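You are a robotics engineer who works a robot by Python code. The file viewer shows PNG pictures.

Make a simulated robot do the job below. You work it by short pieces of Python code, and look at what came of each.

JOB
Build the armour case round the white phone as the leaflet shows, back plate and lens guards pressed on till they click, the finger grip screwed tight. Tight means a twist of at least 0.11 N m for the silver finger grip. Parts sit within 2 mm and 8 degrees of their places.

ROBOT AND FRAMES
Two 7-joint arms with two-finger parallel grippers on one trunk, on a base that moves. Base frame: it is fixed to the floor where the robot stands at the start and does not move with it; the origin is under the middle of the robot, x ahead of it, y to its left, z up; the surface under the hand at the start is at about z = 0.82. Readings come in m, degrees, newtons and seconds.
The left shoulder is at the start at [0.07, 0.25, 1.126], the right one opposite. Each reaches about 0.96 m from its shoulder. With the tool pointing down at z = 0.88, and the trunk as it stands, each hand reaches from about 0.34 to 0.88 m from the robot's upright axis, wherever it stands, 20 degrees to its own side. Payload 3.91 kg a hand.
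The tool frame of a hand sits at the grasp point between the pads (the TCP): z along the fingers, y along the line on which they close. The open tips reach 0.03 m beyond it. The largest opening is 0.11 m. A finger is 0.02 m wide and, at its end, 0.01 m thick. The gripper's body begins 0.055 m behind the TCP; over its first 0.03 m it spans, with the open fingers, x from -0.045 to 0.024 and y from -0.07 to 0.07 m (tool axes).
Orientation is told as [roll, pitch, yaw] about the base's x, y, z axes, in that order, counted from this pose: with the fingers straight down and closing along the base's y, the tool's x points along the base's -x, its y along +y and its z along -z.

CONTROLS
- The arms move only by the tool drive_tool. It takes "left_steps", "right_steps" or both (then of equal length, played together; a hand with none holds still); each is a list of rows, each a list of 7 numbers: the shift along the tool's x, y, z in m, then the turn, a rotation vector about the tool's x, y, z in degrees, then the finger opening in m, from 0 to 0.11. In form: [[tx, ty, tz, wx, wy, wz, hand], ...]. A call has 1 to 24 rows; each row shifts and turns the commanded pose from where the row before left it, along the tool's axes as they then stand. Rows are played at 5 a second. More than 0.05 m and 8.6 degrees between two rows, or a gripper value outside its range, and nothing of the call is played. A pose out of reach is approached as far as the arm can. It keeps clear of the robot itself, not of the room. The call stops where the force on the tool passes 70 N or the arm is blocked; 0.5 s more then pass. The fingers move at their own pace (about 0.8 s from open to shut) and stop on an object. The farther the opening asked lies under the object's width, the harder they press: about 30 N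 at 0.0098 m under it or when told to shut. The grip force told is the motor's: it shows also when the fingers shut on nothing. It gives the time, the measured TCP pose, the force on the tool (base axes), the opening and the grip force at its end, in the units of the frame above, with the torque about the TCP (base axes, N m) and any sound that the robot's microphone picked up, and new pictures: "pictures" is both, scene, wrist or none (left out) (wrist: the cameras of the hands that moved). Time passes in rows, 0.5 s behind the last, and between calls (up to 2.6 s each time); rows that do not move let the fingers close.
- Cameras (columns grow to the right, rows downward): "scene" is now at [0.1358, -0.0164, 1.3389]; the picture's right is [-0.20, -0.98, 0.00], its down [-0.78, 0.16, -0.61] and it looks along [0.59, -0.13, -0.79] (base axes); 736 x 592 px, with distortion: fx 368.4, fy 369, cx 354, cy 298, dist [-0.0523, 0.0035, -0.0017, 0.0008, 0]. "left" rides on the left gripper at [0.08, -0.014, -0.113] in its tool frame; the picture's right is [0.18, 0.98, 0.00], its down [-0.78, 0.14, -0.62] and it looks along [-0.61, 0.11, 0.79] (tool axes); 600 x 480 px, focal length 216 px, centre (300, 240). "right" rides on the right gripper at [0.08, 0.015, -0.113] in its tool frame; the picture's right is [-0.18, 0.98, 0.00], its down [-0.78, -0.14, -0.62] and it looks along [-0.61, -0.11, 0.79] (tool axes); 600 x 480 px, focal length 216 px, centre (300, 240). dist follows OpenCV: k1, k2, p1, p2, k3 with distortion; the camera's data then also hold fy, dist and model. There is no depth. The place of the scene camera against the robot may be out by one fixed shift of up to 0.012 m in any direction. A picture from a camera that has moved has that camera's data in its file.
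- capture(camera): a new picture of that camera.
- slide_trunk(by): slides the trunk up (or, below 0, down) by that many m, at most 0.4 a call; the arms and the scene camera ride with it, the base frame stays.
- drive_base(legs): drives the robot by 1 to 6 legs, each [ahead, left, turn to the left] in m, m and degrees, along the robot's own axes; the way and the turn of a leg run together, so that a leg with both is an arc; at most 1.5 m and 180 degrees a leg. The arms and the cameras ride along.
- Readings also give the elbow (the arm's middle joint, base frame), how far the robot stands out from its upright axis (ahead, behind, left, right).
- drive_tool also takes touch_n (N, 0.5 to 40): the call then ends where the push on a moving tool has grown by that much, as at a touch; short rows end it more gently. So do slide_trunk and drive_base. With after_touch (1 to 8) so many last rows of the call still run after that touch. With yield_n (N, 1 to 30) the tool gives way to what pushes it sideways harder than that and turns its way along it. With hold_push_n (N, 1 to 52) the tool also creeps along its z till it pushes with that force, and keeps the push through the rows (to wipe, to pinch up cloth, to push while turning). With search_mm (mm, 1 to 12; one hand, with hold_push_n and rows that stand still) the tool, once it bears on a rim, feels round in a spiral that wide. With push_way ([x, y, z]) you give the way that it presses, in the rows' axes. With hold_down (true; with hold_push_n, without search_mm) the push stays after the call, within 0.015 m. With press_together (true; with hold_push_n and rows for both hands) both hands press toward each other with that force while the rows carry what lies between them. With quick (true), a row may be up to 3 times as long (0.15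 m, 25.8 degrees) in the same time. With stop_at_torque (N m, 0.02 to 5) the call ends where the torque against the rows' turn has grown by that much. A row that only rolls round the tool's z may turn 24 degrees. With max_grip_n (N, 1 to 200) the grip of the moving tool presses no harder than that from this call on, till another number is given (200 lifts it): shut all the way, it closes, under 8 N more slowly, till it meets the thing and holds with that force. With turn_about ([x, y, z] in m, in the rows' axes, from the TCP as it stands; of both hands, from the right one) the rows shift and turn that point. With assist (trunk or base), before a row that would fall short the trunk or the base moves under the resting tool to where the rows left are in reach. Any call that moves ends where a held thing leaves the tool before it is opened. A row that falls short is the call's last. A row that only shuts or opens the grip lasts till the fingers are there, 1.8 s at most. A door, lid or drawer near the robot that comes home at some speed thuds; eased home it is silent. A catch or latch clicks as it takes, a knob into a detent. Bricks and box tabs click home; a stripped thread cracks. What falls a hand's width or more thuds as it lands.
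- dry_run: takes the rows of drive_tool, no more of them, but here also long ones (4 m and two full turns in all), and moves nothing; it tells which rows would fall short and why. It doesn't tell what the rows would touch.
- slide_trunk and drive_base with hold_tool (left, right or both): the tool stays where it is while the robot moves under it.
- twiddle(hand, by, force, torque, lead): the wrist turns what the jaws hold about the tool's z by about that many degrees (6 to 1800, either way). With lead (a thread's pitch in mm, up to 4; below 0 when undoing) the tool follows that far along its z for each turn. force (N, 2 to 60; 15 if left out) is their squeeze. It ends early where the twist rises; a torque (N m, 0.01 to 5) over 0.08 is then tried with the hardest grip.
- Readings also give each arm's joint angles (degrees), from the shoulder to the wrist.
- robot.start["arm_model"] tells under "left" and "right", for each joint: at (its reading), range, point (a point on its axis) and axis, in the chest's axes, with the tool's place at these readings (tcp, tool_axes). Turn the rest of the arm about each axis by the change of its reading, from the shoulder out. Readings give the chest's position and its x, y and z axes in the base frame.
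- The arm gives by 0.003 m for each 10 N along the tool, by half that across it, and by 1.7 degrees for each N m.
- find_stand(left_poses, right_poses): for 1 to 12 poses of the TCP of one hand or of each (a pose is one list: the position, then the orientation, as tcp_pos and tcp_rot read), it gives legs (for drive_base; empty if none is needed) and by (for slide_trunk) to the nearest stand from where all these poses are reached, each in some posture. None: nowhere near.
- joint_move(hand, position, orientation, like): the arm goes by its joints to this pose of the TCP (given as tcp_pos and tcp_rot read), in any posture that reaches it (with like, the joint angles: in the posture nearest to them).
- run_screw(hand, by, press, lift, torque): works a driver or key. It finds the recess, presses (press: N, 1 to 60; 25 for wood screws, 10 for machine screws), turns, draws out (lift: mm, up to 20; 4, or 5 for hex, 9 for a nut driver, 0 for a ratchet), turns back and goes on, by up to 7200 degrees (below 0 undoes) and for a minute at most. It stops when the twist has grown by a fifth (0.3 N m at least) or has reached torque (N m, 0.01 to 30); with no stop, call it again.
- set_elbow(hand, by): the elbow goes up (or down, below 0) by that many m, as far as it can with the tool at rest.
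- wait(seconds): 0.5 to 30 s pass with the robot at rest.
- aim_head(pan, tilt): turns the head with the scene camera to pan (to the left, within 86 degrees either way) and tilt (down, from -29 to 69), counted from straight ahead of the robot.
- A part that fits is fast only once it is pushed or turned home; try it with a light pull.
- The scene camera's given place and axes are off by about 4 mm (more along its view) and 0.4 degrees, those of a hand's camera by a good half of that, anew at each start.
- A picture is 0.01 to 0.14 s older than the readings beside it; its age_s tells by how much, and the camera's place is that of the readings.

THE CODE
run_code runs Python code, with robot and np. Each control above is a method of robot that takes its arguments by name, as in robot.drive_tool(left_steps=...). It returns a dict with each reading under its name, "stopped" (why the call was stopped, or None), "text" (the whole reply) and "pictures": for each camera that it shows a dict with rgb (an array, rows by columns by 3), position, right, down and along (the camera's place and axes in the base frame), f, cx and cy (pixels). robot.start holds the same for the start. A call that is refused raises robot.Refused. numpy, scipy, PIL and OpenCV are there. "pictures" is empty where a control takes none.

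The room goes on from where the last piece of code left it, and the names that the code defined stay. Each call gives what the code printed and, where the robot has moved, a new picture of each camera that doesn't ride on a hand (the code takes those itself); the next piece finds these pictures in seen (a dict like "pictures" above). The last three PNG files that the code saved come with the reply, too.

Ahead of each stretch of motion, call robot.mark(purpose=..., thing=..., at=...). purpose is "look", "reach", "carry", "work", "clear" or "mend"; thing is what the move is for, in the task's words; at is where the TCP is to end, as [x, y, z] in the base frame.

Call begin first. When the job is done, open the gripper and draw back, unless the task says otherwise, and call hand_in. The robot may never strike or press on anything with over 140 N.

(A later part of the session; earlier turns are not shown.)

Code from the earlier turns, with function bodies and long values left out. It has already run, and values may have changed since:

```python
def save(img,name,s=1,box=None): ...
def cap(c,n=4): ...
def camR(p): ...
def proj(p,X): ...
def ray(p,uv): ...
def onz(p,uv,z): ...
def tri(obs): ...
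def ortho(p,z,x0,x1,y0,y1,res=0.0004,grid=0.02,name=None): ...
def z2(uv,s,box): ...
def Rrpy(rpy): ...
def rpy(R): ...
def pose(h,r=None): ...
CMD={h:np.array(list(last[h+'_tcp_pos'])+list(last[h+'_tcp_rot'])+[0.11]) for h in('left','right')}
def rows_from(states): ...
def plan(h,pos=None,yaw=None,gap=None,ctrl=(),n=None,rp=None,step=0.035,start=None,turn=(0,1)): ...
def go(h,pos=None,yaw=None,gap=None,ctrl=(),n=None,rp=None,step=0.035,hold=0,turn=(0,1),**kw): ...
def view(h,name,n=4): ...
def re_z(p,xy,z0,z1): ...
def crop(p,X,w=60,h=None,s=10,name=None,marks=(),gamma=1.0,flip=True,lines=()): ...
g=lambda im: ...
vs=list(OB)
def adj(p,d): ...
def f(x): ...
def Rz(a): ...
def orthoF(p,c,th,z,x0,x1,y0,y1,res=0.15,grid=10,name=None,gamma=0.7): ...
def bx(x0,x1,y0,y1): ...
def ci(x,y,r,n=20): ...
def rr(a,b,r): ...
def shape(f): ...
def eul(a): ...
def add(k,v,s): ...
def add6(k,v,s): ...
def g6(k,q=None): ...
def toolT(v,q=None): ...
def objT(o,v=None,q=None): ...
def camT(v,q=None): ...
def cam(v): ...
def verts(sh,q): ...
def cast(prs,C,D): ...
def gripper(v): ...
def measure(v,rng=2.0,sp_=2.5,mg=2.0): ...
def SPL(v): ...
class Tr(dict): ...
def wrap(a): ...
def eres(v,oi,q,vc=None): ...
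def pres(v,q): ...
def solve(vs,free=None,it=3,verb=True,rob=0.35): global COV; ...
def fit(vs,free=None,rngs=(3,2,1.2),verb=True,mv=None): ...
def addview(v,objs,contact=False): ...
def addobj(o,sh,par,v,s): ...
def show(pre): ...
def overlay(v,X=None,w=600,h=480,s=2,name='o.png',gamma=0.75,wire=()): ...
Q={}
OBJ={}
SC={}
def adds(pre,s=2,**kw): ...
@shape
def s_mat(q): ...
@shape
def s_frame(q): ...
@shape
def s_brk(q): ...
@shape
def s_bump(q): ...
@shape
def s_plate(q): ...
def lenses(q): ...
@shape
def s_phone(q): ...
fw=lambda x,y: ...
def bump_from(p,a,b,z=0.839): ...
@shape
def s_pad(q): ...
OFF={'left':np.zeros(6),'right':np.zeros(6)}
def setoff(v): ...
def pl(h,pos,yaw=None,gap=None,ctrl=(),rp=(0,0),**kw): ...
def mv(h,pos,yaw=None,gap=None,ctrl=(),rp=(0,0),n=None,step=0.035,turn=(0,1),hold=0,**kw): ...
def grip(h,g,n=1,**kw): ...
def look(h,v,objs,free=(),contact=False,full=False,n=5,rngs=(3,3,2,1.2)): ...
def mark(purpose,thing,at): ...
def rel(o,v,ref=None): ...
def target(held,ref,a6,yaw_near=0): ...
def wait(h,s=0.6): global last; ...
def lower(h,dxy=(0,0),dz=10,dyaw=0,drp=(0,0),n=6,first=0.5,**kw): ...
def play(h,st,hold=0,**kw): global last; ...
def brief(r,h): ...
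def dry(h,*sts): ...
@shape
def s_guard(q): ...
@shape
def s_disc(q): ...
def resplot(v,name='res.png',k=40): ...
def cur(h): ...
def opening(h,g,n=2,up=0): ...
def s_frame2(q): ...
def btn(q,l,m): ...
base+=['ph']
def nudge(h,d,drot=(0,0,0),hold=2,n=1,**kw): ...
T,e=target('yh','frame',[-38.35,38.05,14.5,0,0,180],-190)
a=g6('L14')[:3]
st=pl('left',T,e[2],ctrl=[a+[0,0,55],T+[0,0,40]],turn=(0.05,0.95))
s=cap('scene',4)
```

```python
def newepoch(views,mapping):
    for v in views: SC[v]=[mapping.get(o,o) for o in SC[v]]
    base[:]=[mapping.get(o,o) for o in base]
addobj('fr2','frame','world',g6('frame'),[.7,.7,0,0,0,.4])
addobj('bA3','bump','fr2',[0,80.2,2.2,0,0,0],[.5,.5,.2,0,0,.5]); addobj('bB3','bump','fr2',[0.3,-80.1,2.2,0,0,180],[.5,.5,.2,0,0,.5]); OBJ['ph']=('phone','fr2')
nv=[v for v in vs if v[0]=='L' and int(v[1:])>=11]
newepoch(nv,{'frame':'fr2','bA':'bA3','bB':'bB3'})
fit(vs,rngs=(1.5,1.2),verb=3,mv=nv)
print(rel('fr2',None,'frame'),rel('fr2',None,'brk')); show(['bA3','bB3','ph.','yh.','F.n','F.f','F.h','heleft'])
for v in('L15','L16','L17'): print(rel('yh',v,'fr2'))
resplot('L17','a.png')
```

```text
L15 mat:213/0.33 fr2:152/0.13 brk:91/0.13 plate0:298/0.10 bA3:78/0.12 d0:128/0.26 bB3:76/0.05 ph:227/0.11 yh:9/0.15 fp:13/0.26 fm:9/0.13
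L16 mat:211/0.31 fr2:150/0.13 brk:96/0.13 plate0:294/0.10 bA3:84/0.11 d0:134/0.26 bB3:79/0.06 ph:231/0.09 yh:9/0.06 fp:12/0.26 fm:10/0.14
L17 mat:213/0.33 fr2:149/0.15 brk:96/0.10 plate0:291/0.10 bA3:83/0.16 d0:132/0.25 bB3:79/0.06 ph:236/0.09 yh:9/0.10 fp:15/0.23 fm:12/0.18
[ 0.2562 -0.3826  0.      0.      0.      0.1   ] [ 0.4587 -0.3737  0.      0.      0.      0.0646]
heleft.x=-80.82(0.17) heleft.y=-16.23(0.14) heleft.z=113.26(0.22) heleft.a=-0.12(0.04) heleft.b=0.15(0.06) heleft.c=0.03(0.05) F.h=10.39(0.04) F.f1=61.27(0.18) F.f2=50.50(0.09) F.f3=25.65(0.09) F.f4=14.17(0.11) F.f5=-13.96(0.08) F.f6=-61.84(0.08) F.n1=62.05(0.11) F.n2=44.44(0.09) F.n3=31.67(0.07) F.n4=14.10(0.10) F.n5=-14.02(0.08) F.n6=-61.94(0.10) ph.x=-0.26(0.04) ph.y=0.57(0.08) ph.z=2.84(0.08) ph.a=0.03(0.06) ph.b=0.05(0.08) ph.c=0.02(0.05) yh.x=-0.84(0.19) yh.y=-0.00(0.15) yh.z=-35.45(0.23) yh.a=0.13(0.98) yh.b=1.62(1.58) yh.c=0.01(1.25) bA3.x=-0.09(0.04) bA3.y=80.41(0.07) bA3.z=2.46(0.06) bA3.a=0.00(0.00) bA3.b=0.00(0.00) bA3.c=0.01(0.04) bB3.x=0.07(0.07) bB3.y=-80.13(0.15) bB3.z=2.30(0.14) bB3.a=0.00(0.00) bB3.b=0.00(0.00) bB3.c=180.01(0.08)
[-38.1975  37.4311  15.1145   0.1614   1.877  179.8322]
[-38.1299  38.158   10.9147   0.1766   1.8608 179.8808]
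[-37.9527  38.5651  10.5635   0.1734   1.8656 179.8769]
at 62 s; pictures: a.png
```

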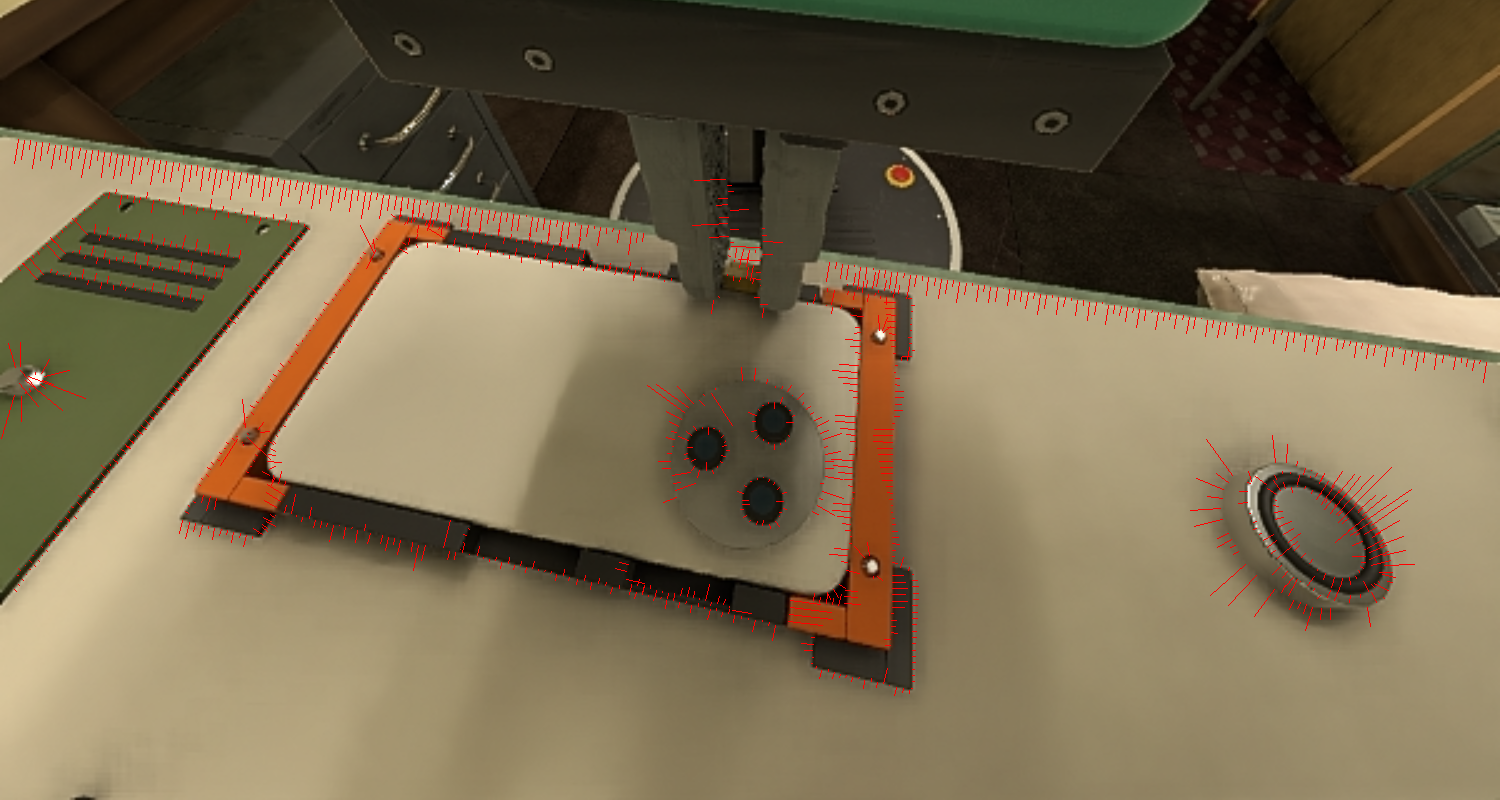

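```python
def lower2(h,dxy,zs,dyaw=0,**kw):
    a=CMD[h].copy(); d=Rz(Q['frame.c'])[:2,:2]@np.array(dxy)*1e-3
    st=np.array([a]*(len(zs)+1)); st[1:,:2]+=d; st[1:,2]-=np.array(zs)*1e-3; st[1:,5]+=dyaw
    return play(h,st,**kw)
r=lower2('left',(-0.45,-0.5),[-0.15,0,1.0,2.4,3.8,5.2],touch_n=2.5)
look('left','L18',base+['yh'],rngs=(3,2,1.2)); print(rel('yh','L18','fr2'))
save(np.hstack([overlay('L18',X=[300,205],w=50,h=50,s=14,name=None,gamma=.7,wire=['yh']),crop(cam('L18'),[300,205],50,50,14,gamma=.7)]),'b.png')
s=cap('scene',4); save((255*(s['rgb']/255.)**.6).astype(np.uint8),'c.png',14,(310,305,390,355))
```

```text
t 63.8 stop None | pos [0.4316, -0.0623, 0.8737] rot [0.1, 0.2, 168.8] F [0.0, -1.5, 0.2] M [0.0, 0.01, 0.0] gap 0.0114 grip 8.2
   > left joints allow a turn about the tool's z of: [80.0, -270.0]
   cmd [   0.4323   -0.0624    0.8709    0.05      0.     -191.2182    0.    ] joints [83.7, 11.3, -93.6, 109.8, 82.1, -87.4, -92.4]
L18 tcp [ 0.4316 -0.0623  0.8737] [  0.1   0.2 168.8] cam in tool [  79.1058  -14.674  -113.1503] along [-0.6041  0.1097  0.7893] right [ 0.1773  0.9841 -0.0011]
L18 mat:213/0.28 fr2:142/0.13 brk:99/0.19 plate0:276/0.09 bA3:98/0.18 d0:138/0.27 bB3:89/0.05 ph:237/0.12 yh:9/0.14 fp:14/0.19 fm:10/0.12
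L18 true [431.04 -61.9  872.94   0.05   0.21 168.86] true-cmd [-1.29  0.46  2.08 -0.    0.21  0.08] true-read [-0.56  0.4  -0.76 -0.05  0.01  0.06]
[-39.6726  38.1125   6.0425   0.1741   1.8372 179.8909]
at 64 s; pictures: scene, b.png, c.png
```

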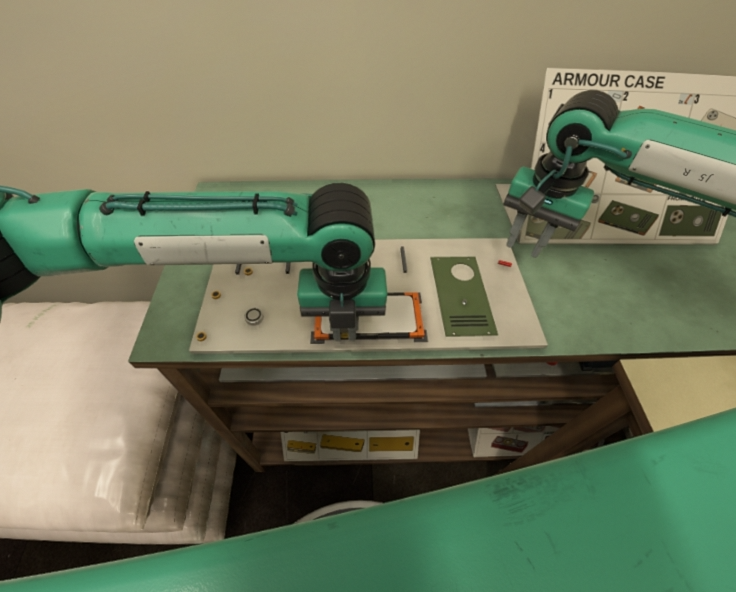

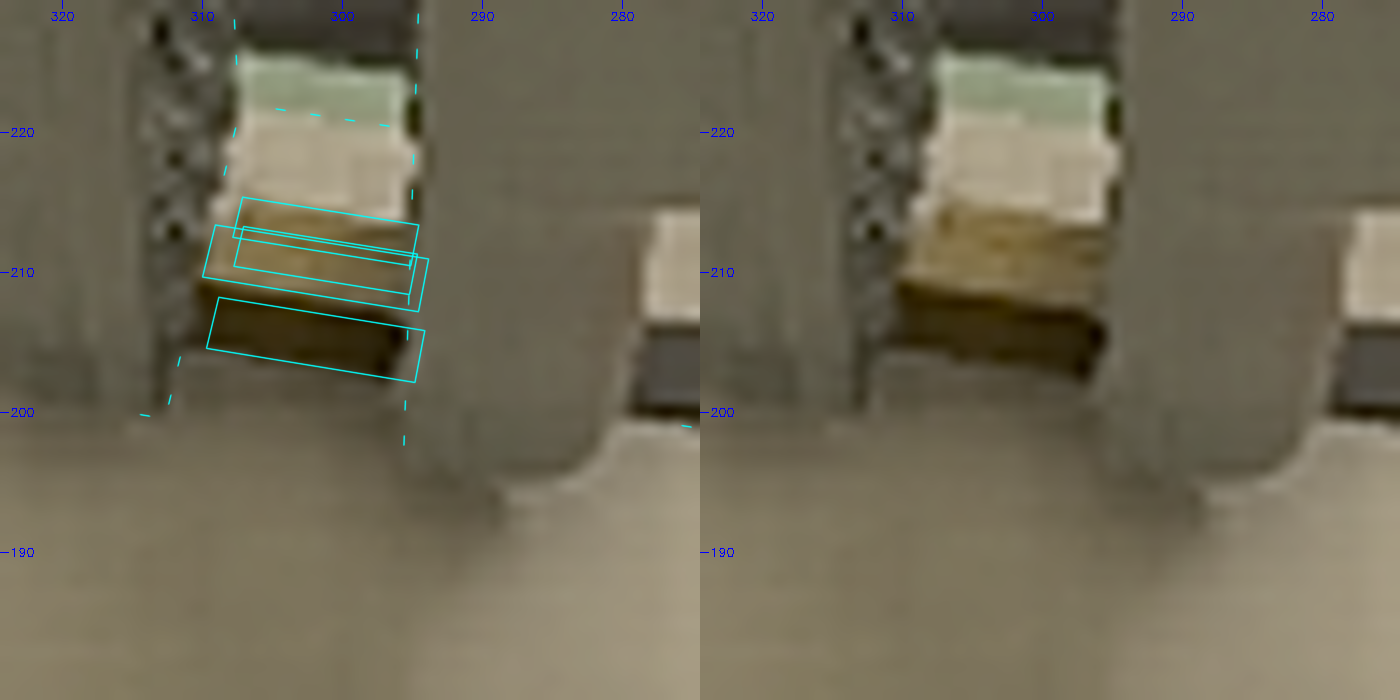

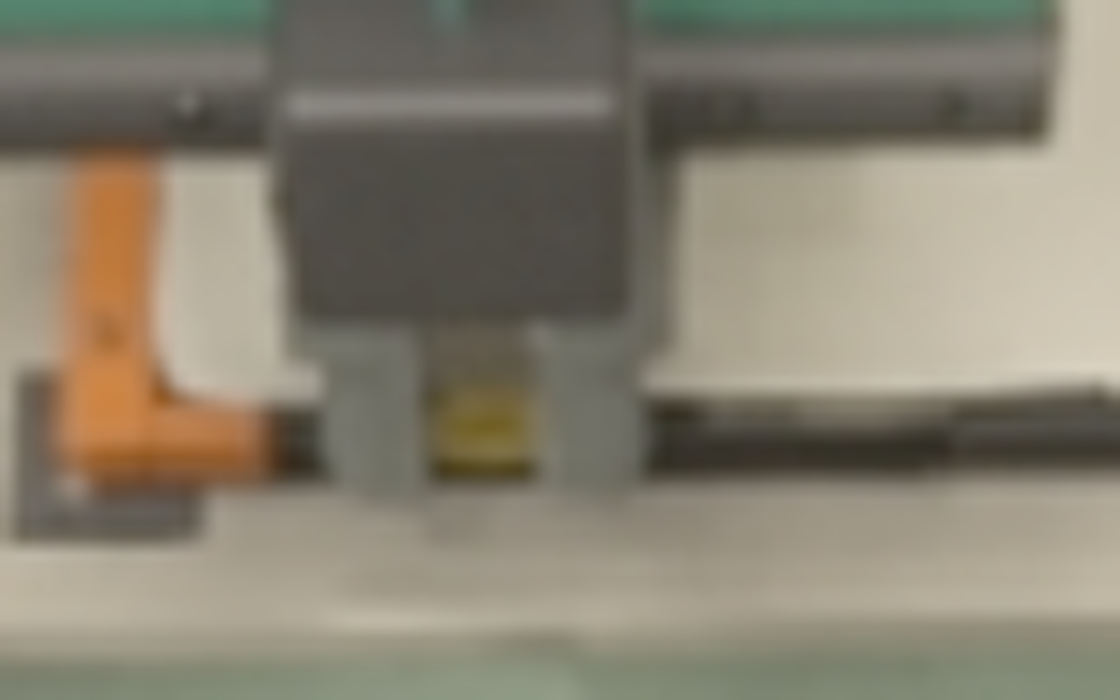

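```python
r=lower2('left',(0.7,0),[0,0.3,0.7],hold=1,touch_n=2.5)
look('left','L19',base+['yh'],rngs=(3,2,1.2)); print(rel('yh','L19','fr2'))
save(np.hstack([overlay('L19',X=[300,205],w=50,h=50,s=14,name=None,gamma=.7,wire=['yh']),crop(cam('L19'),[300,205],50,50,14,gamma=.7)]),'b.png')
```

```text
t 64.9 stop stopped in row 3 (left hand): the force on the tool changed by as much as was asked; the commanded pose now lies on the row's line, as far along as the tool got | pos [0.4319, -0.0627, 0.8738] rot [0.1, 0.2, 168.8] F [0.0, -0.5, 0.1] M [0.01, -0.04, -0.03] gap 0.0114 grip 8.4
   > left joints allow a turn about the tool's z of: [80.0, -270.0]
   cmd [   0.433    -0.0625    0.8709    0.05      0.     -191.2182    0.    ] joints [83.7, 11.2, -93.6, 109.7, 82.1, -87.4, -92.4]
L19 tcp [ 0.4319 -0.0627  0.8738] [  0.1   0.2 168.8] cam in tool [  79.2043  -14.6933 -113.25  ] along [-0.6042  0.1095  0.7892] right [ 0.1773  0.9842 -0.0009]
L19 mat:213/0.31 fr2:155/0.14 brk:100/0.15 plate0:276/0.10 bA3:98/0.18 d0:141/0.30 bB3:89/0.07 ph:248/0.10 yh:9/0.13 fp:15/0.19 fm:9/0.20
L19 true [431.38 -62.06 872.94   0.06   0.24 168.87] true-cmd [-1.63  0.43  2.08  0.01  0.24  0.08] true-read [-0.52  0.64 -0.86 -0.04  0.04  0.07]
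[-39.2876  38.0159   6.0385   0.1839   1.8644 179.8965]
at 65 s; pictures: scene, b.png
```

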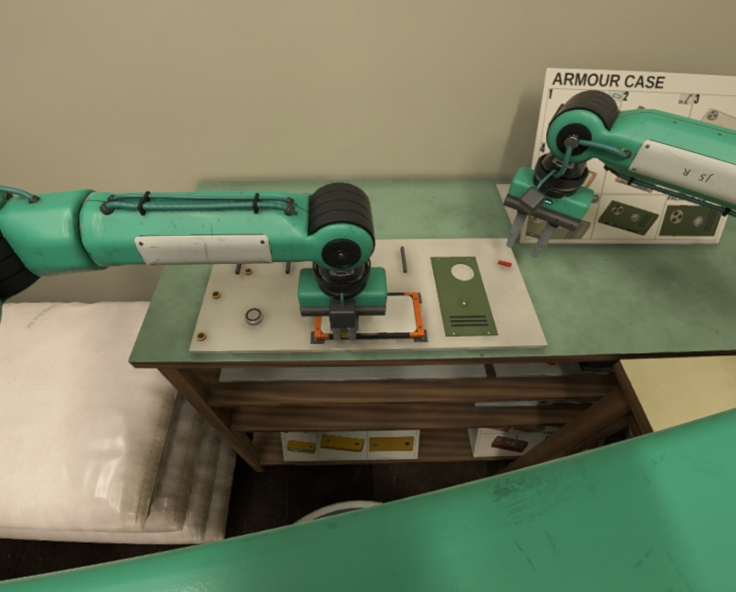

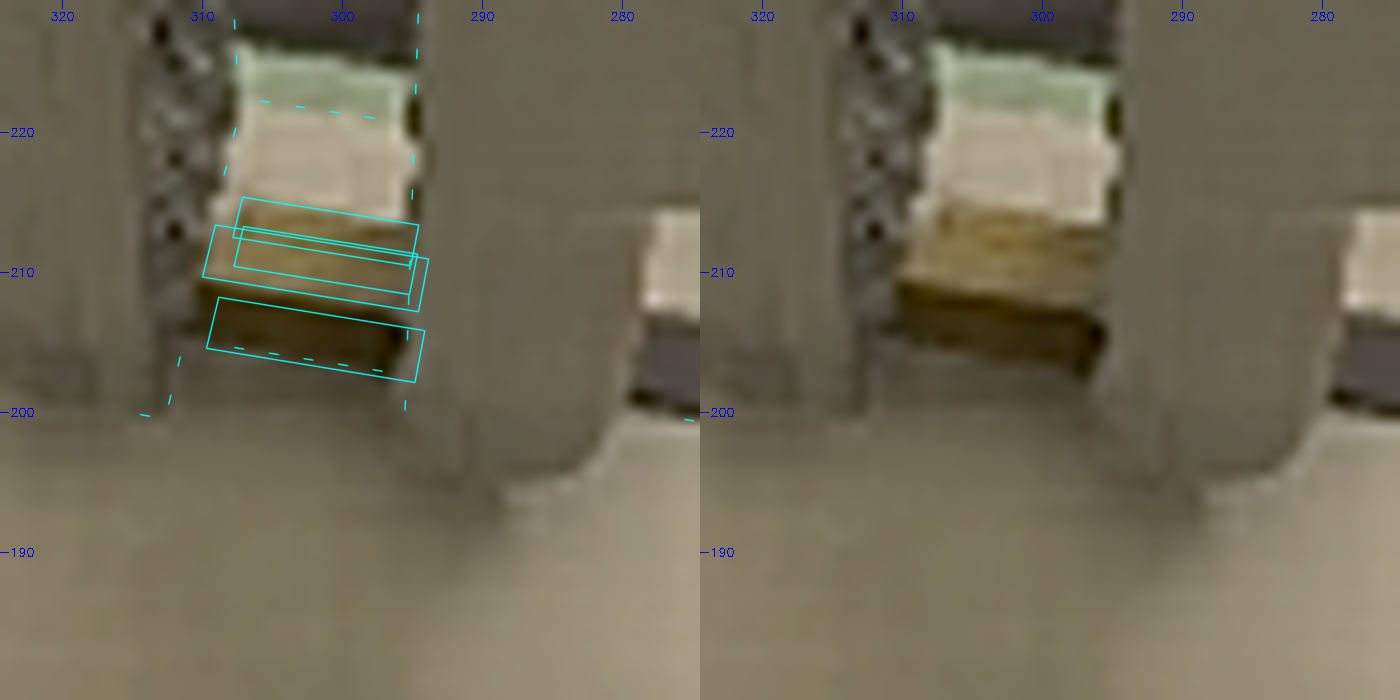

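```python
r=lower2('left',(0.8,0),[-0.35],hold=2)
look('left','L20',base+['yh'],rngs=(3,2,1.2)); print(rel('yh','L20','fr2'))
save(np.hstack([overlay('L20',X=[300,205],w=50,h=50,s=14,name=None,gamma=.7,wire=['yh']),crop(cam('L20'),[300,205],50,50,14,gamma=.7)]),'b.png')
```

```text
t 65.5 stop None | pos [0.4327, -0.0625, 0.8737] rot [0.1, 0.1, 168.8] F [0.8, -0.7, 0.1] M [-0.01, 0.01, 0.02] gap 0.0114 grip 8.3
   > left_mean force: [-0.55, 0.65, 0.23]
   > right_mean force: [-0.17, -0.29, 0.1]
   > left joints allow a turn about the tool's z of: [80.0, -270.0]
   cmd [   0.4338   -0.0626    0.8712    0.05      0.     -191.2182    0.    ] joints [83.7, 11.1, -93.5, 109.4, 82.2, -87.5, -92.5]
L20 tcp [ 0.4327 -0.0625  0.8737] [  0.1   0.1 168.8] cam in tool [  79.75    -14.0254 -113.0856] along [-0.6029  0.1093  0.7903] right [0.1785 0.9839 0.0001]
L20 mat:212/0.41 fr2:154/0.14 brk:98/0.20 plate0:279/0.10 bA3:93/0.16 d0:139/0.27 bB3:87/0.18 ph:245/0.14 yh:9/0.13 fp:15/0.26 fm:12/0.23
L20 true [432.26 -62.54 872.95   0.08   0.27 168.88] true-cmd [-1.53  0.1   1.73  0.03  0.27  0.1 ] true-read [-0.44 -0.04 -0.75 -0.02  0.17  0.08]
[-38.3149  37.6924   6.0473   0.2079   1.8906 179.913 ]
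at 66 s; pictures: scene, b.png
```

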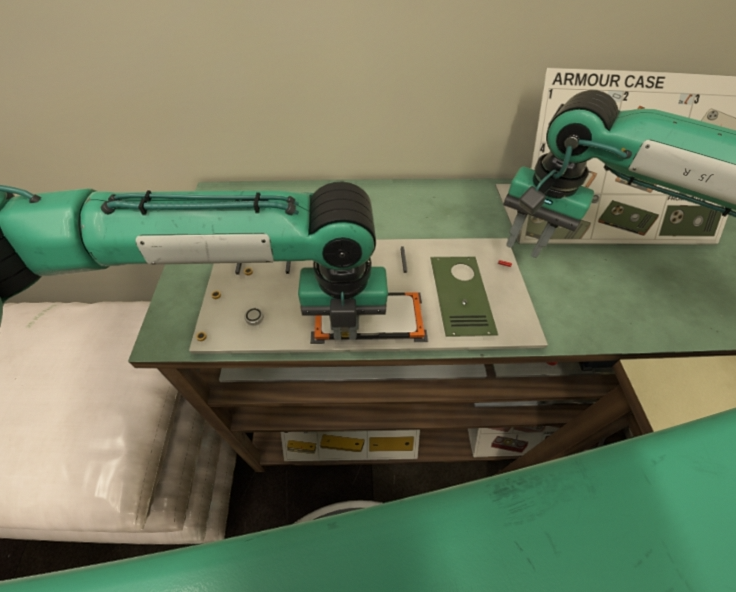

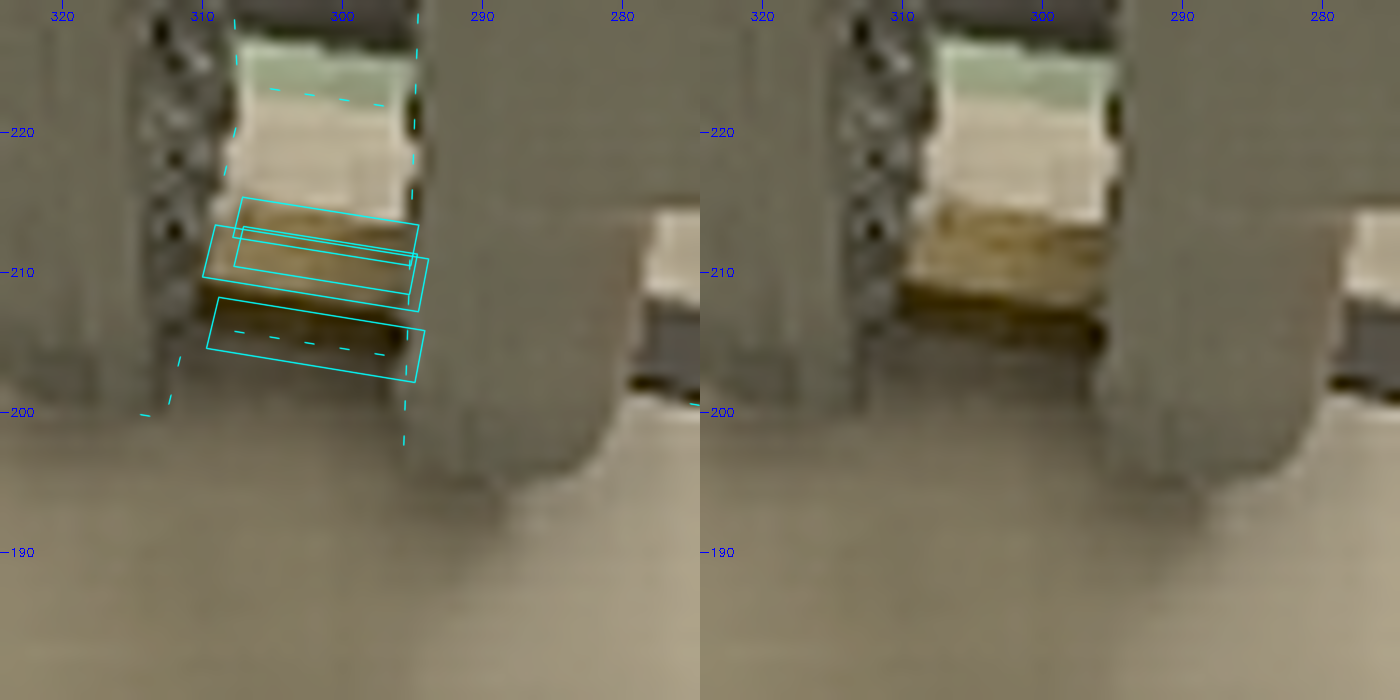

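```python
mark('clear','yellow button',g6('L20')[:3])
r=grip('left',0.018,n=1)
addobj('yS','yel','fr2',[-38.3,38,2.1,0,0,180],[1,.6,2,1,8,3])
look('left','L21',base+['yS'],free=['yS'],rngs=(3,2,1.2)); show(['yS'])
save(np.hstack([overlay('L21',X=[300,205],w=50,h=50,s=14,name=None,gamma=.7,wire=['yS']),crop(cam('L21'),[300,205],50,50,14,gamma=.7)]),'b.png')
s=cap('scene',4); save((255*(s['rgb']/255.)**.6).astype(np.uint8),'c.png',14,(310,305,390,355))
```

```text
t 66.1 stop None | pos [0.4329, -0.0621, 0.874] rot [0.0, 0.1, 168.8] F [0.2, 0.1, 0.5] M [-0.04, 0.02, -0.01] gap 0.0183 grip 0.1
   > left_mean force: [0.02, -0.32, -0.34]
   > right_mean force: [-0.03, 0.06, -0.06]
   > left joints allow a turn about the tool's z of: [80.0, -270.0]
   cmd [   0.4338   -0.0626    0.8712    0.05      0.     -191.2182    0.018 ] joints [83.7, 11.2, -93.5, 109.4, 82.2, -87.5, -92.6]
L21 tcp [ 0.4329 -0.0621  0.874 ] [  0.    0.1 168.8] cam in tool [  79.9848  -14.0654 -112.9606] along [-0.6038  0.1102  0.7895] right [ 0.1784  0.984  -0.0009]
L21 mat:211/0.42 fr2:156/0.13 brk:98/0.26 plate0:279/0.10 bA3:92/0.18 d0:137/0.30 bB3:85/0.17 ph:240/0.14 yS:6/0.05 fp:18/0.31 fm:10/0.58
L21 true [432.49 -62.12 873.27   0.06   0.22 168.87] true-cmd [-1.3   0.52  2.06  0.01  0.22  0.09] true-read [-0.41 -0.02 -0.73  0.06  0.12  0.07]
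yS.x=-38.45(0.77) yS.y=38.02(0.35) yS.z=2.41(1.36) yS.a=0.01(0.98) yS.b=0.65(7.48) yS.c=179.94(2.38)
at 66 s; pictures: scene, b.png, c.png
```

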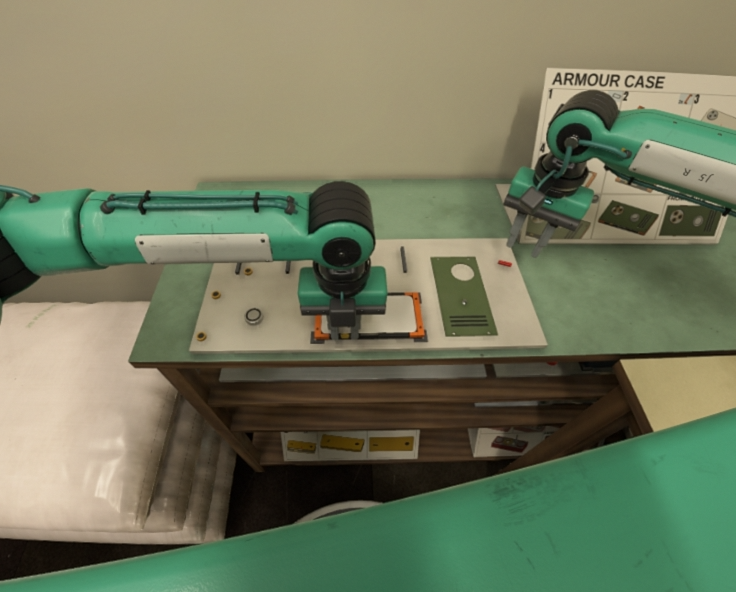

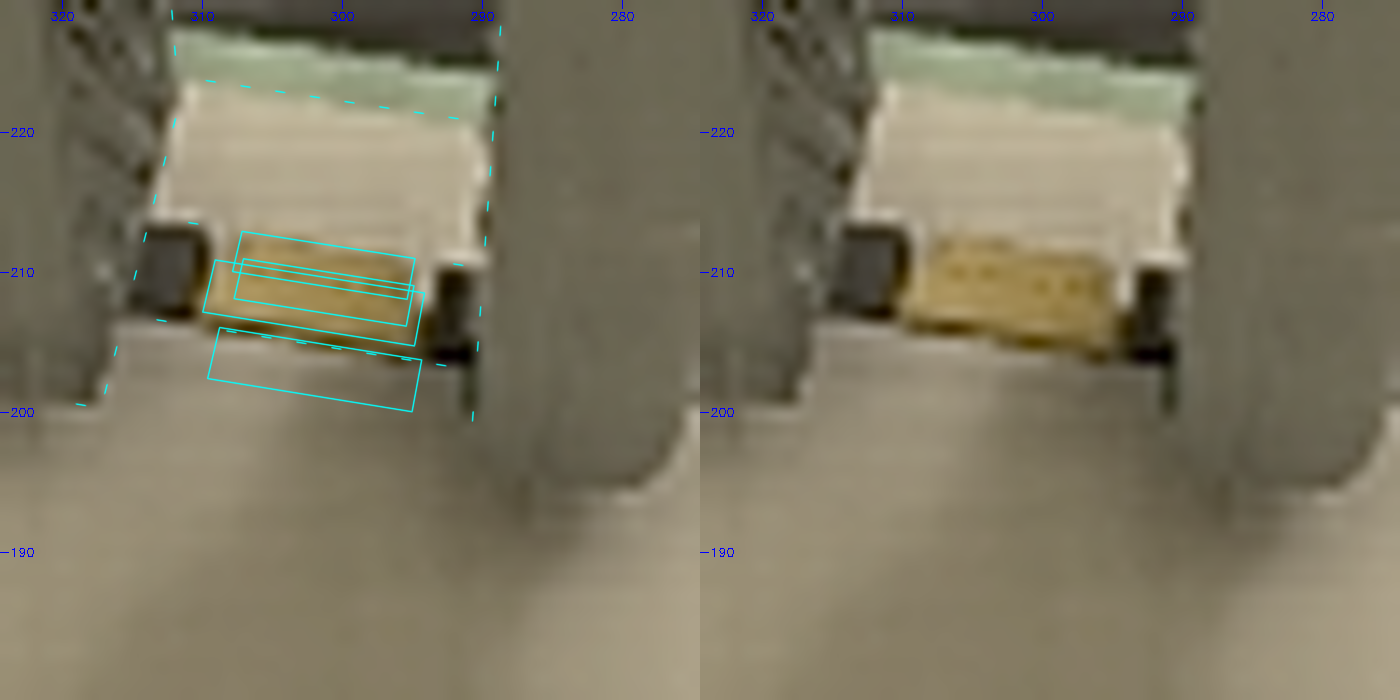

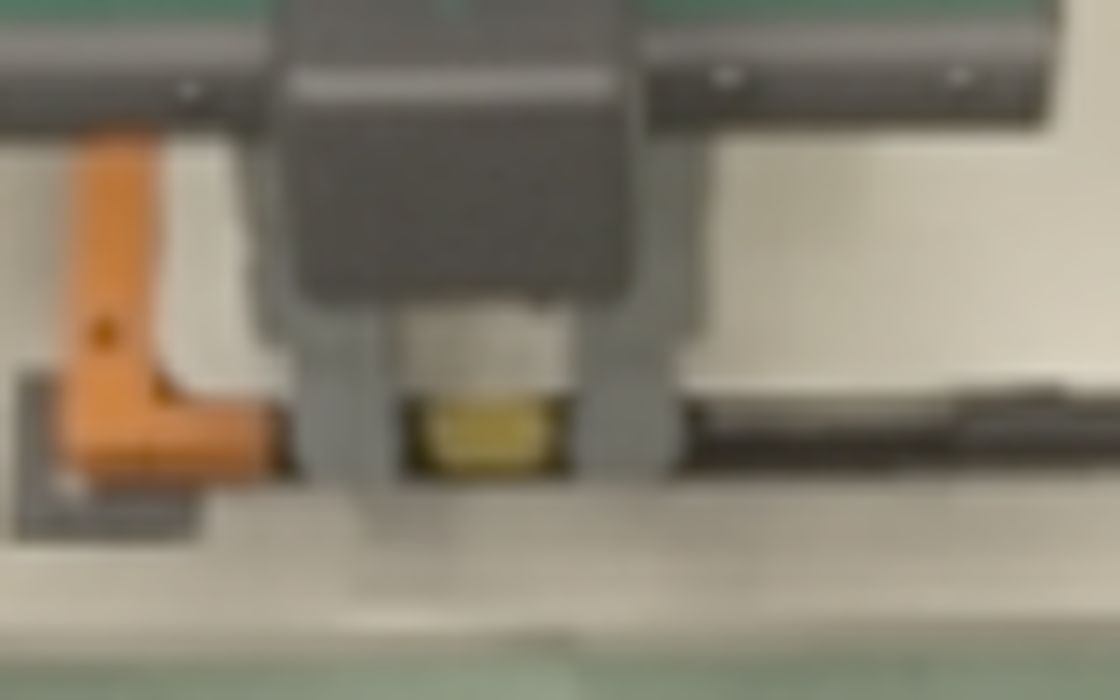

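```python
base+=['yS']
for v in('L12','L13','L14','L17','L19','L20'): vs.remove(v)
OFF['left']=np.array([-0.9,0.5,1.6,0,0.1,0])
R,t=objT('g1'); T=t+[0,0,50]; p0=cur('left')
mark('clear','yellow button',T)
r=mv('left',T,-161.1,0.024,ctrl=[p0+[0,0,55],T+[0,0,30]],turn=(0.2,0.95))
R,t=objT('r0'); T=R@[4,0,35.9]+t
mark('reach','red button',T)
setoff('R11')
r=mv('right',T+[0,0,7],wrap(Q['r0.c']+180),0.031,ctrl=[T+[0,0,25]],step=0.015,hold=2)
look('right','R12',base,free=[],full=True); print(rel('r0','R12')); show(['r0','T.','heright'])
save(np.hstack([overlay('R12',X=[297,210],w=60,h=50,s=12,name=None,gamma=.7,wire=['r0']),crop(cam('R12'),[297,210],60,50,12,gamma=.7)]),'b.png')
s=cap('scene',4); save((255*(s['rgb']/255.)**.6).astype(np.uint8),'c.png',10,(300,280,440,355))
```

```text
t 68.4 stop None | pos [0.4833, 0.1594, 0.8805] rot [0.0, -0.2, -161.3] F [-0.3, 0.8, 0.1] M [0.0, 0.04, 0.01] gap 0.0241 grip 0.1
   > left joints allow a turn about the tool's z of: [80.0, -260.0]
   cmd [   0.4819    0.1584    0.8799    0.       -0.1    -161.1       0.024 ] joints [83.3, 44.1, -91.1, 119.6, 83.0, -87.2, -85.6]
R11 true [ 516.66 -392.76  906.32    0.08   -0.21  -44.89] true-cmd [ 0.22  1.18  2.23  0.1  -0.03 -0.09] true-read [-0.44  0.14 -0.08  0.08  0.09  0.01]
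t 69.9 stop None | pos [0.52, -0.375, 0.8747] rot [-0.2, 0.0, -31.0] F [0.2, -0.4, 0.1] M [-0.01, -0.03, -0.02] gap 0.0323 grip 0.0
   > left_mean force: [0.41, -0.21, 0.01]
   > right_mean force: [-0.02, -0.08, -0.34]
   > right joints allow a turn about the tool's z of: [270.0, -60.0]
   cmd [  0.5195  -0.376    0.8721  -0.1001   0.0257 -31.0062   0.031 ] joints [82.7, 68.0, -90.5, 111.3, -95.4, 84.1, -105.3]
R12 tcp [ 0.52   -0.375   0.8747] [ -0.2   0.  -31. ] cam in tool [  78.4534   15.2284 -113.7538] along [-0.6044 -0.1084  0.7893] right [-0.1794  0.9838 -0.0022]
R12 mat:214/0.10 plate0:189/0.05 r0:23/0.08 fp:1/0.03 fm:20/0.31
R12 true [ 520.22 -374.79  874.4    -0.05    0.07  -31.07] true-cmd [ 0.69  1.19  2.27  0.05  0.04 -0.06] true-read [ 0.22  0.21 -0.3   0.15  0.07 -0.07]
[  3.7734  -0.3262 -42.9296  -0.0465   0.0687 179.8317]
heright.x=-79.58(0.22) heright.y=14.88(0.17) heright.z=113.08(0.27) heright.a=0.07(0.05) heright.b=0.12(0.06) heright.c=-0.21(0.05) T.w=1.66(0.05) T.h=7.48(0.09) T.e=4.29(0.08) T.z0=3.49(0.28) T.z1=6.50(0.11) T.ly=5.83(0.04) T.lr=11.78(0.16) T.d=0.95(0.08) r0.x=523.22(0.23) r0.y=-377.01(0.26) r0.z=0.00(0.00) r0.a=0.00(0.00) r0.b=0.00(0.00) r0.c=-211.23(0.51)
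at 70 s; pictures: scene, b.png, c.png
```

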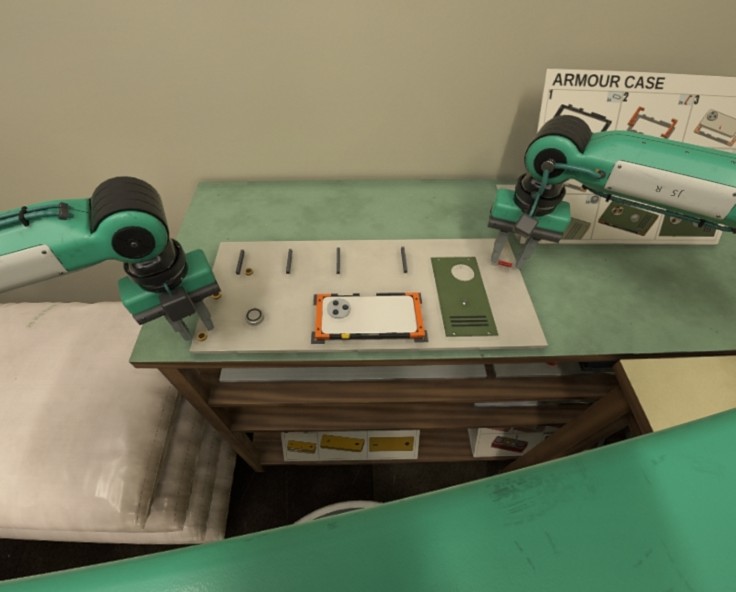

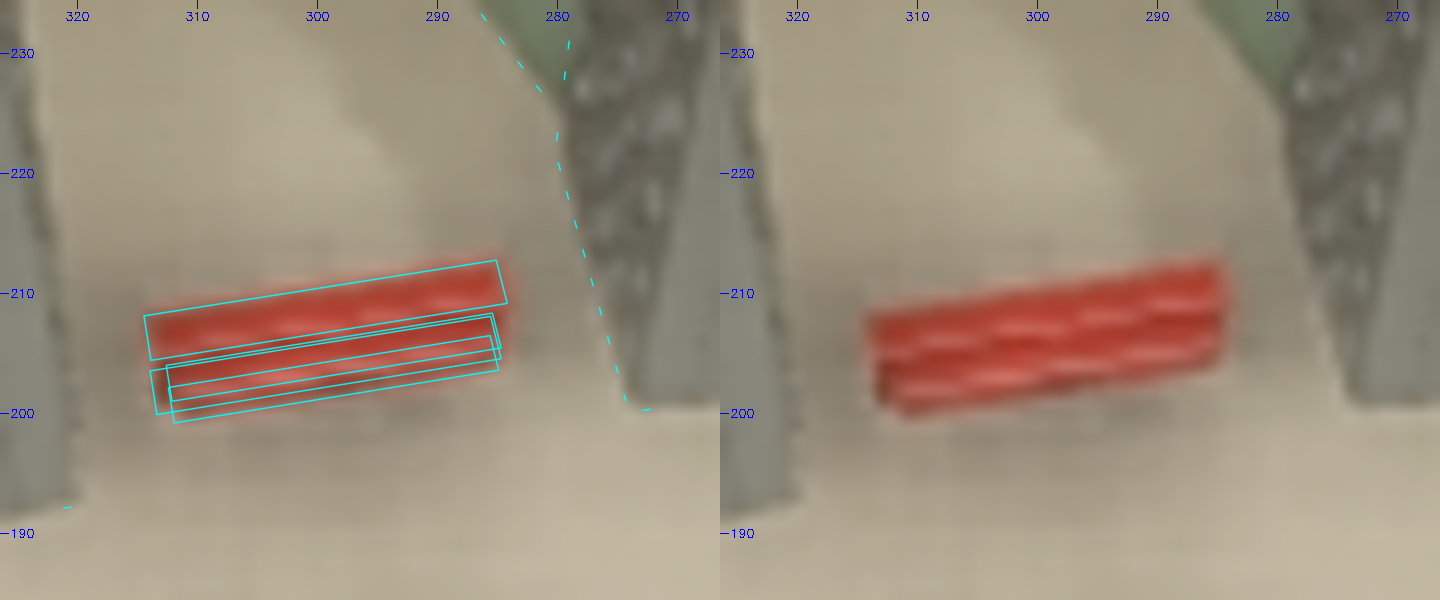

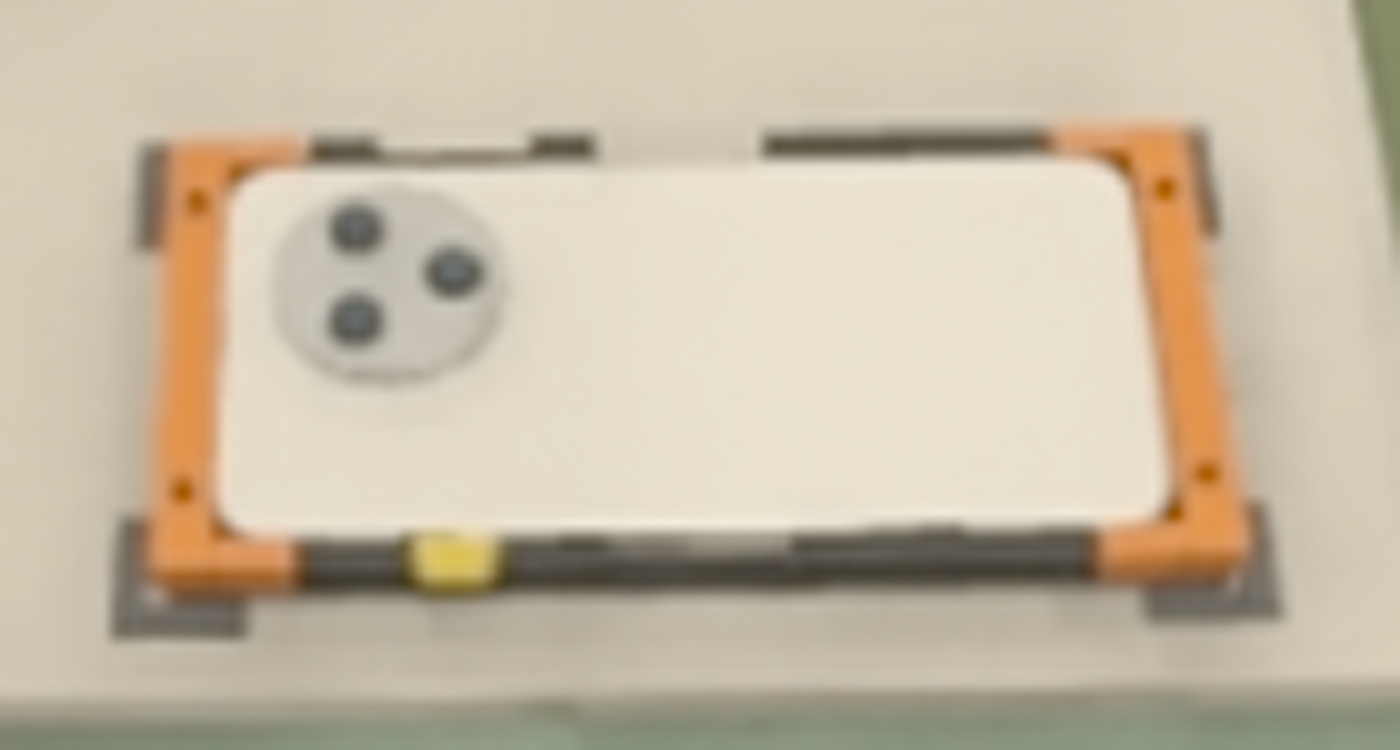

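```python
r=nudge('right',[-0.2,-0.25,-7.1],(0,0,-0.1),n=3,hold=1)
look('right','R13',base,rngs=(3,2,1.2)); a=rel('r0','R13'); print(a); vs.remove('R13')
if abs(a[2]+35.7)<0.65 and abs(a[1])<1.2:
    r=grip('right',0.0,n=2,max_grip_n=7)
    base.remove('r0'); a[1]=0
    addobj('rh0','red','tool',a,[.5,.3,.2,1,3,2])
    look('right','R14',base+['rh0'],free=['rh0'],rngs=(3,2,1.2)); show(['rh0']); print(rel('r0','R14')); vs.remove('R14')
    save(np.hstack([overlay('R14',X=[297,212],w=60,h=50,s=12,name=None,gamma=.7,wire=['rh0']),crop(cam('R14'),[297,212],60,50,12,gamma=.7)]),'b.png')
```

```text
t 70.8 stop None | pos [0.5199, -0.3752, 0.8678] rot [0.0, 0.2, -31.2] F [0.0, 0.0, -0.7] M [0.0, -0.02, 0.0] gap 0.0323 grip 0.1
   > right joints allow a turn about the tool's z of: [270.0, -60.0]
   cmd [  0.5192  -0.3761   0.865   -0.1001   0.0257 -31.1062   0.031 ] joints [82.0, 68.1, -90.8, 111.3, -95.9, 83.4, -105.3]
R13 tcp [ 0.5199 -0.3752  0.8678] [  0.    0.2 -31.2] cam in tool [  80.3582   15.0538 -112.8202] along [-0.608  -0.109   0.7864] right [-0.1766  0.9843 -0.0001]
R13 mat:212/0.07 plate0:194/0.05 r0:25/0.08 fp:1/0.08 fm:19/0.20
R13 true [ 519.07 -375.69  867.61   -0.01    0.13  -31.12] true-cmd [-0.16  0.39  2.59  0.09  0.1  -0.02] true-read [-0.83 -0.49 -0.19 -0.01 -0.07  0.08]
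[  4.3145   1.021  -36.1368  -0.0132   0.1272 179.8911]
t 72.2 stop None | pos [0.5199, -0.3751, 0.8676] rot [0.0, -0.2, -31.1] F [0.2, 0.8, 0.1] M [0.01, 0.01, 0.0] gap 0.0234 grip 6.5
   > left_mean force: [-0.04, 0.04, 0.02]
   > right_mean force: [0.09, 0.23, 0.06]
   > right joints allow a turn about the tool's z of: [270.0, -60.0]
   cmd [  0.5192  -0.3761   0.865   -0.1001   0.0257 -31.1062   0.    ] joints [81.9, 68.2, -90.7, 111.5, -96.2, 83.1, -105.2]
R14 tcp [ 0.5199 -0.3751  0.8676] [  0.   -0.2 -31.1] cam in tool [  80.2637   14.6429 -112.6809] along [-0.6057 -0.1093  0.7881] right [-0.1789  0.9839 -0.0011]
R14 mat:212/0.17 plate0:195/0.05 rh0:23/0.05 fp:9/0.63 fm:16/0.15
R14 true [ 519.11 -375.56  867.56    0.08   -0.18  -31.11] true-cmd [-0.12  0.52  2.54  0.18 -0.2  -0.  ] true-read [-0.79 -0.46 -0.04  0.08  0.02 -0.01]
rh0.x=4.41(0.29) rh0.y=-0.00(0.30) rh0.z=-36.13(0.20) rh0.a=-0.05(0.96) rh0.b=-0.35(2.53) rh0.c=179.58(0.91)
[  4.1609   0.8361 -36.1107   0.0762  -0.1753 179.8751]
at 72 s; pictures: scene, b.png
```

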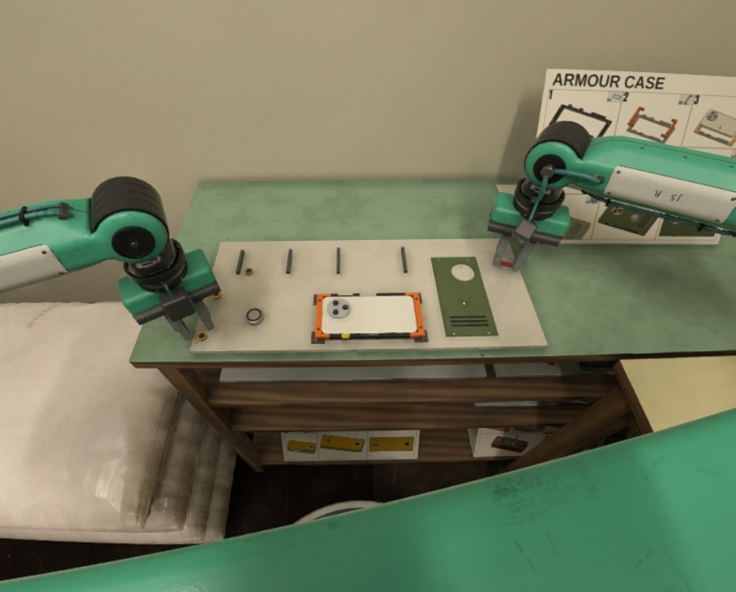

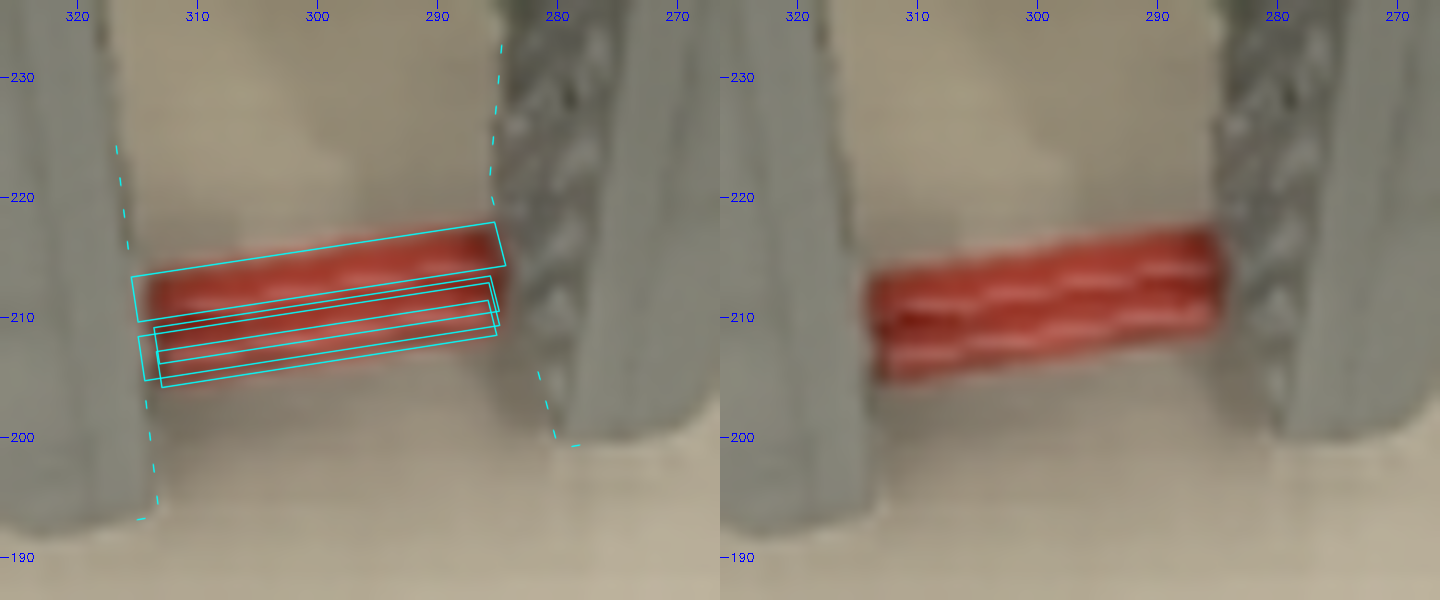

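```python
addobj('rh','red','tool',[4.3,0,-36.12,0,0,179.8],[.2,.15,.2,.7,3,.7])
OFF['right']=np.array([-0.1,0.6,2.4,0.05,0,0])
T,e=target('rh','fr2',[38.2,38.05,14.0,0,0,0],-190); print(T,e)
mark('carry','red button into the far slot',T-[0,0,8.7])
a=g6('R14')[:3]
st=pl('right',T,e[2],ctrl=[a+[0,0,60],T+[0,0,50]],turn=(0.1,0.93)); dry('right',st)
r=play('right',st,hold=max(0,min(3,25-len(st)))); wait('right',0.6)
look('right','R15',base+['rh'],free=['rh','yS'],full=True); show(['rh.','ph.','yS','F.f'])
print(rel('rh','R15','fr2'))
overlay('R15',X=[320,200],w=300,h=160,s=5,name='a.png',gamma=0.8);
save(np.hstack([overlay('R15',X=[297,212],w=60,h=50,s=12,name=None,gamma=.7,wire=['rh']),crop(cam('R15'),[297,212],60,50,12,gamma=.7)]),'b.png')
```

```text
[512.678  -78.0353 881.5875] [   0.       0.    -190.826]
22 every row is in reach
t 78.0 stop None | pos [0.5146, -0.0774, 0.8801] rot [0.0, 0.1, 169.5] F [0.0, 0.0, 0.3] M [0.0, 0.01, 0.01] gap 0.0234 grip 7.5
   > left_mean force: [0.12, -0.24, -0.13]
   > right_mean force: [-0.05, 0.07, 0.22]
   > right joints allow a turn about the tool's z of: [80.0, -260.0]
   cmd [   0.5128   -0.0786    0.8792   -0.05      0.     -190.826     0.    ] joints [81.6, 30.7, -88.6, 109.8, -98.1, 89.6, 89.6]
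t 78.6 stop None | pos [0.5143, -0.0778, 0.8802] rot [0.0, 0.1, 169.5] F [0.6, -0.2, -0.9] M [-0.02, 0.0, 0.03] gap 0.0234 grip 6.8
   > left_mean force: [0.04, -0.17, 0.09]
   > right_mean force: [0.05, 0.17, 0.12]
R15 tcp [ 0.5143 -0.0778  0.8802] [  0.    0.1 169.5] cam in tool [  80.4728   12.7853 -113.7597] along [-0.6047 -0.1093  0.7889] right [-0.1782  0.984  -0.0003]
R15 mat:105/0.46 fr2:78/0.16 brk:39/0.11 plate0:357/0.07 bA3:9/0.21 g1:21/0.15 g2:31/0.15 g3:39/0.10 d0:68/0.24 bB3:37/0.07 ph:99/0.09 rh:30/0.21 fp:9/0.53 fm:13/0.08
R15 true [514.3  -77.81 880.93  -0.05   0.17 169.52] true-cmd [1.52 0.83 1.74 0.   0.17 0.35] true-read [ 0.   -0.01  0.73 -0.05  0.07  0.02]
F.f1=60.93(0.27) F.f2=50.60(0.12) F.f3=25.66(0.08) F.f4=14.18(0.11) F.f5=-13.91(0.07) F.f6=-61.86(0.08) ph.x=-0.24(0.04) ph.y=0.57(0.08) ph.z=2.77(0.08) ph.a=0.03(0.06) ph.b=0.11(0.09) ph.c=-0.00(0.05) yS.x=-38.44(0.77) yS.y=38.02(0.35) yS.z=2.40(1.36) yS.a=0.01(0.98) yS.b=0.63(7.47) yS.c=179.95(2.44) rh.x=4.34(0.18) rh.y=-0.02(0.15) rh.z=-36.10(0.19) rh.a=-0.03(0.65) rh.b=-2.93(1.71) rh.c=179.83(0.58)
[39.8226 38.5486 13.3816  0.0197 -3.1051  0.369 ]
at 79 s; pictures: scene, a.png, b.png
```

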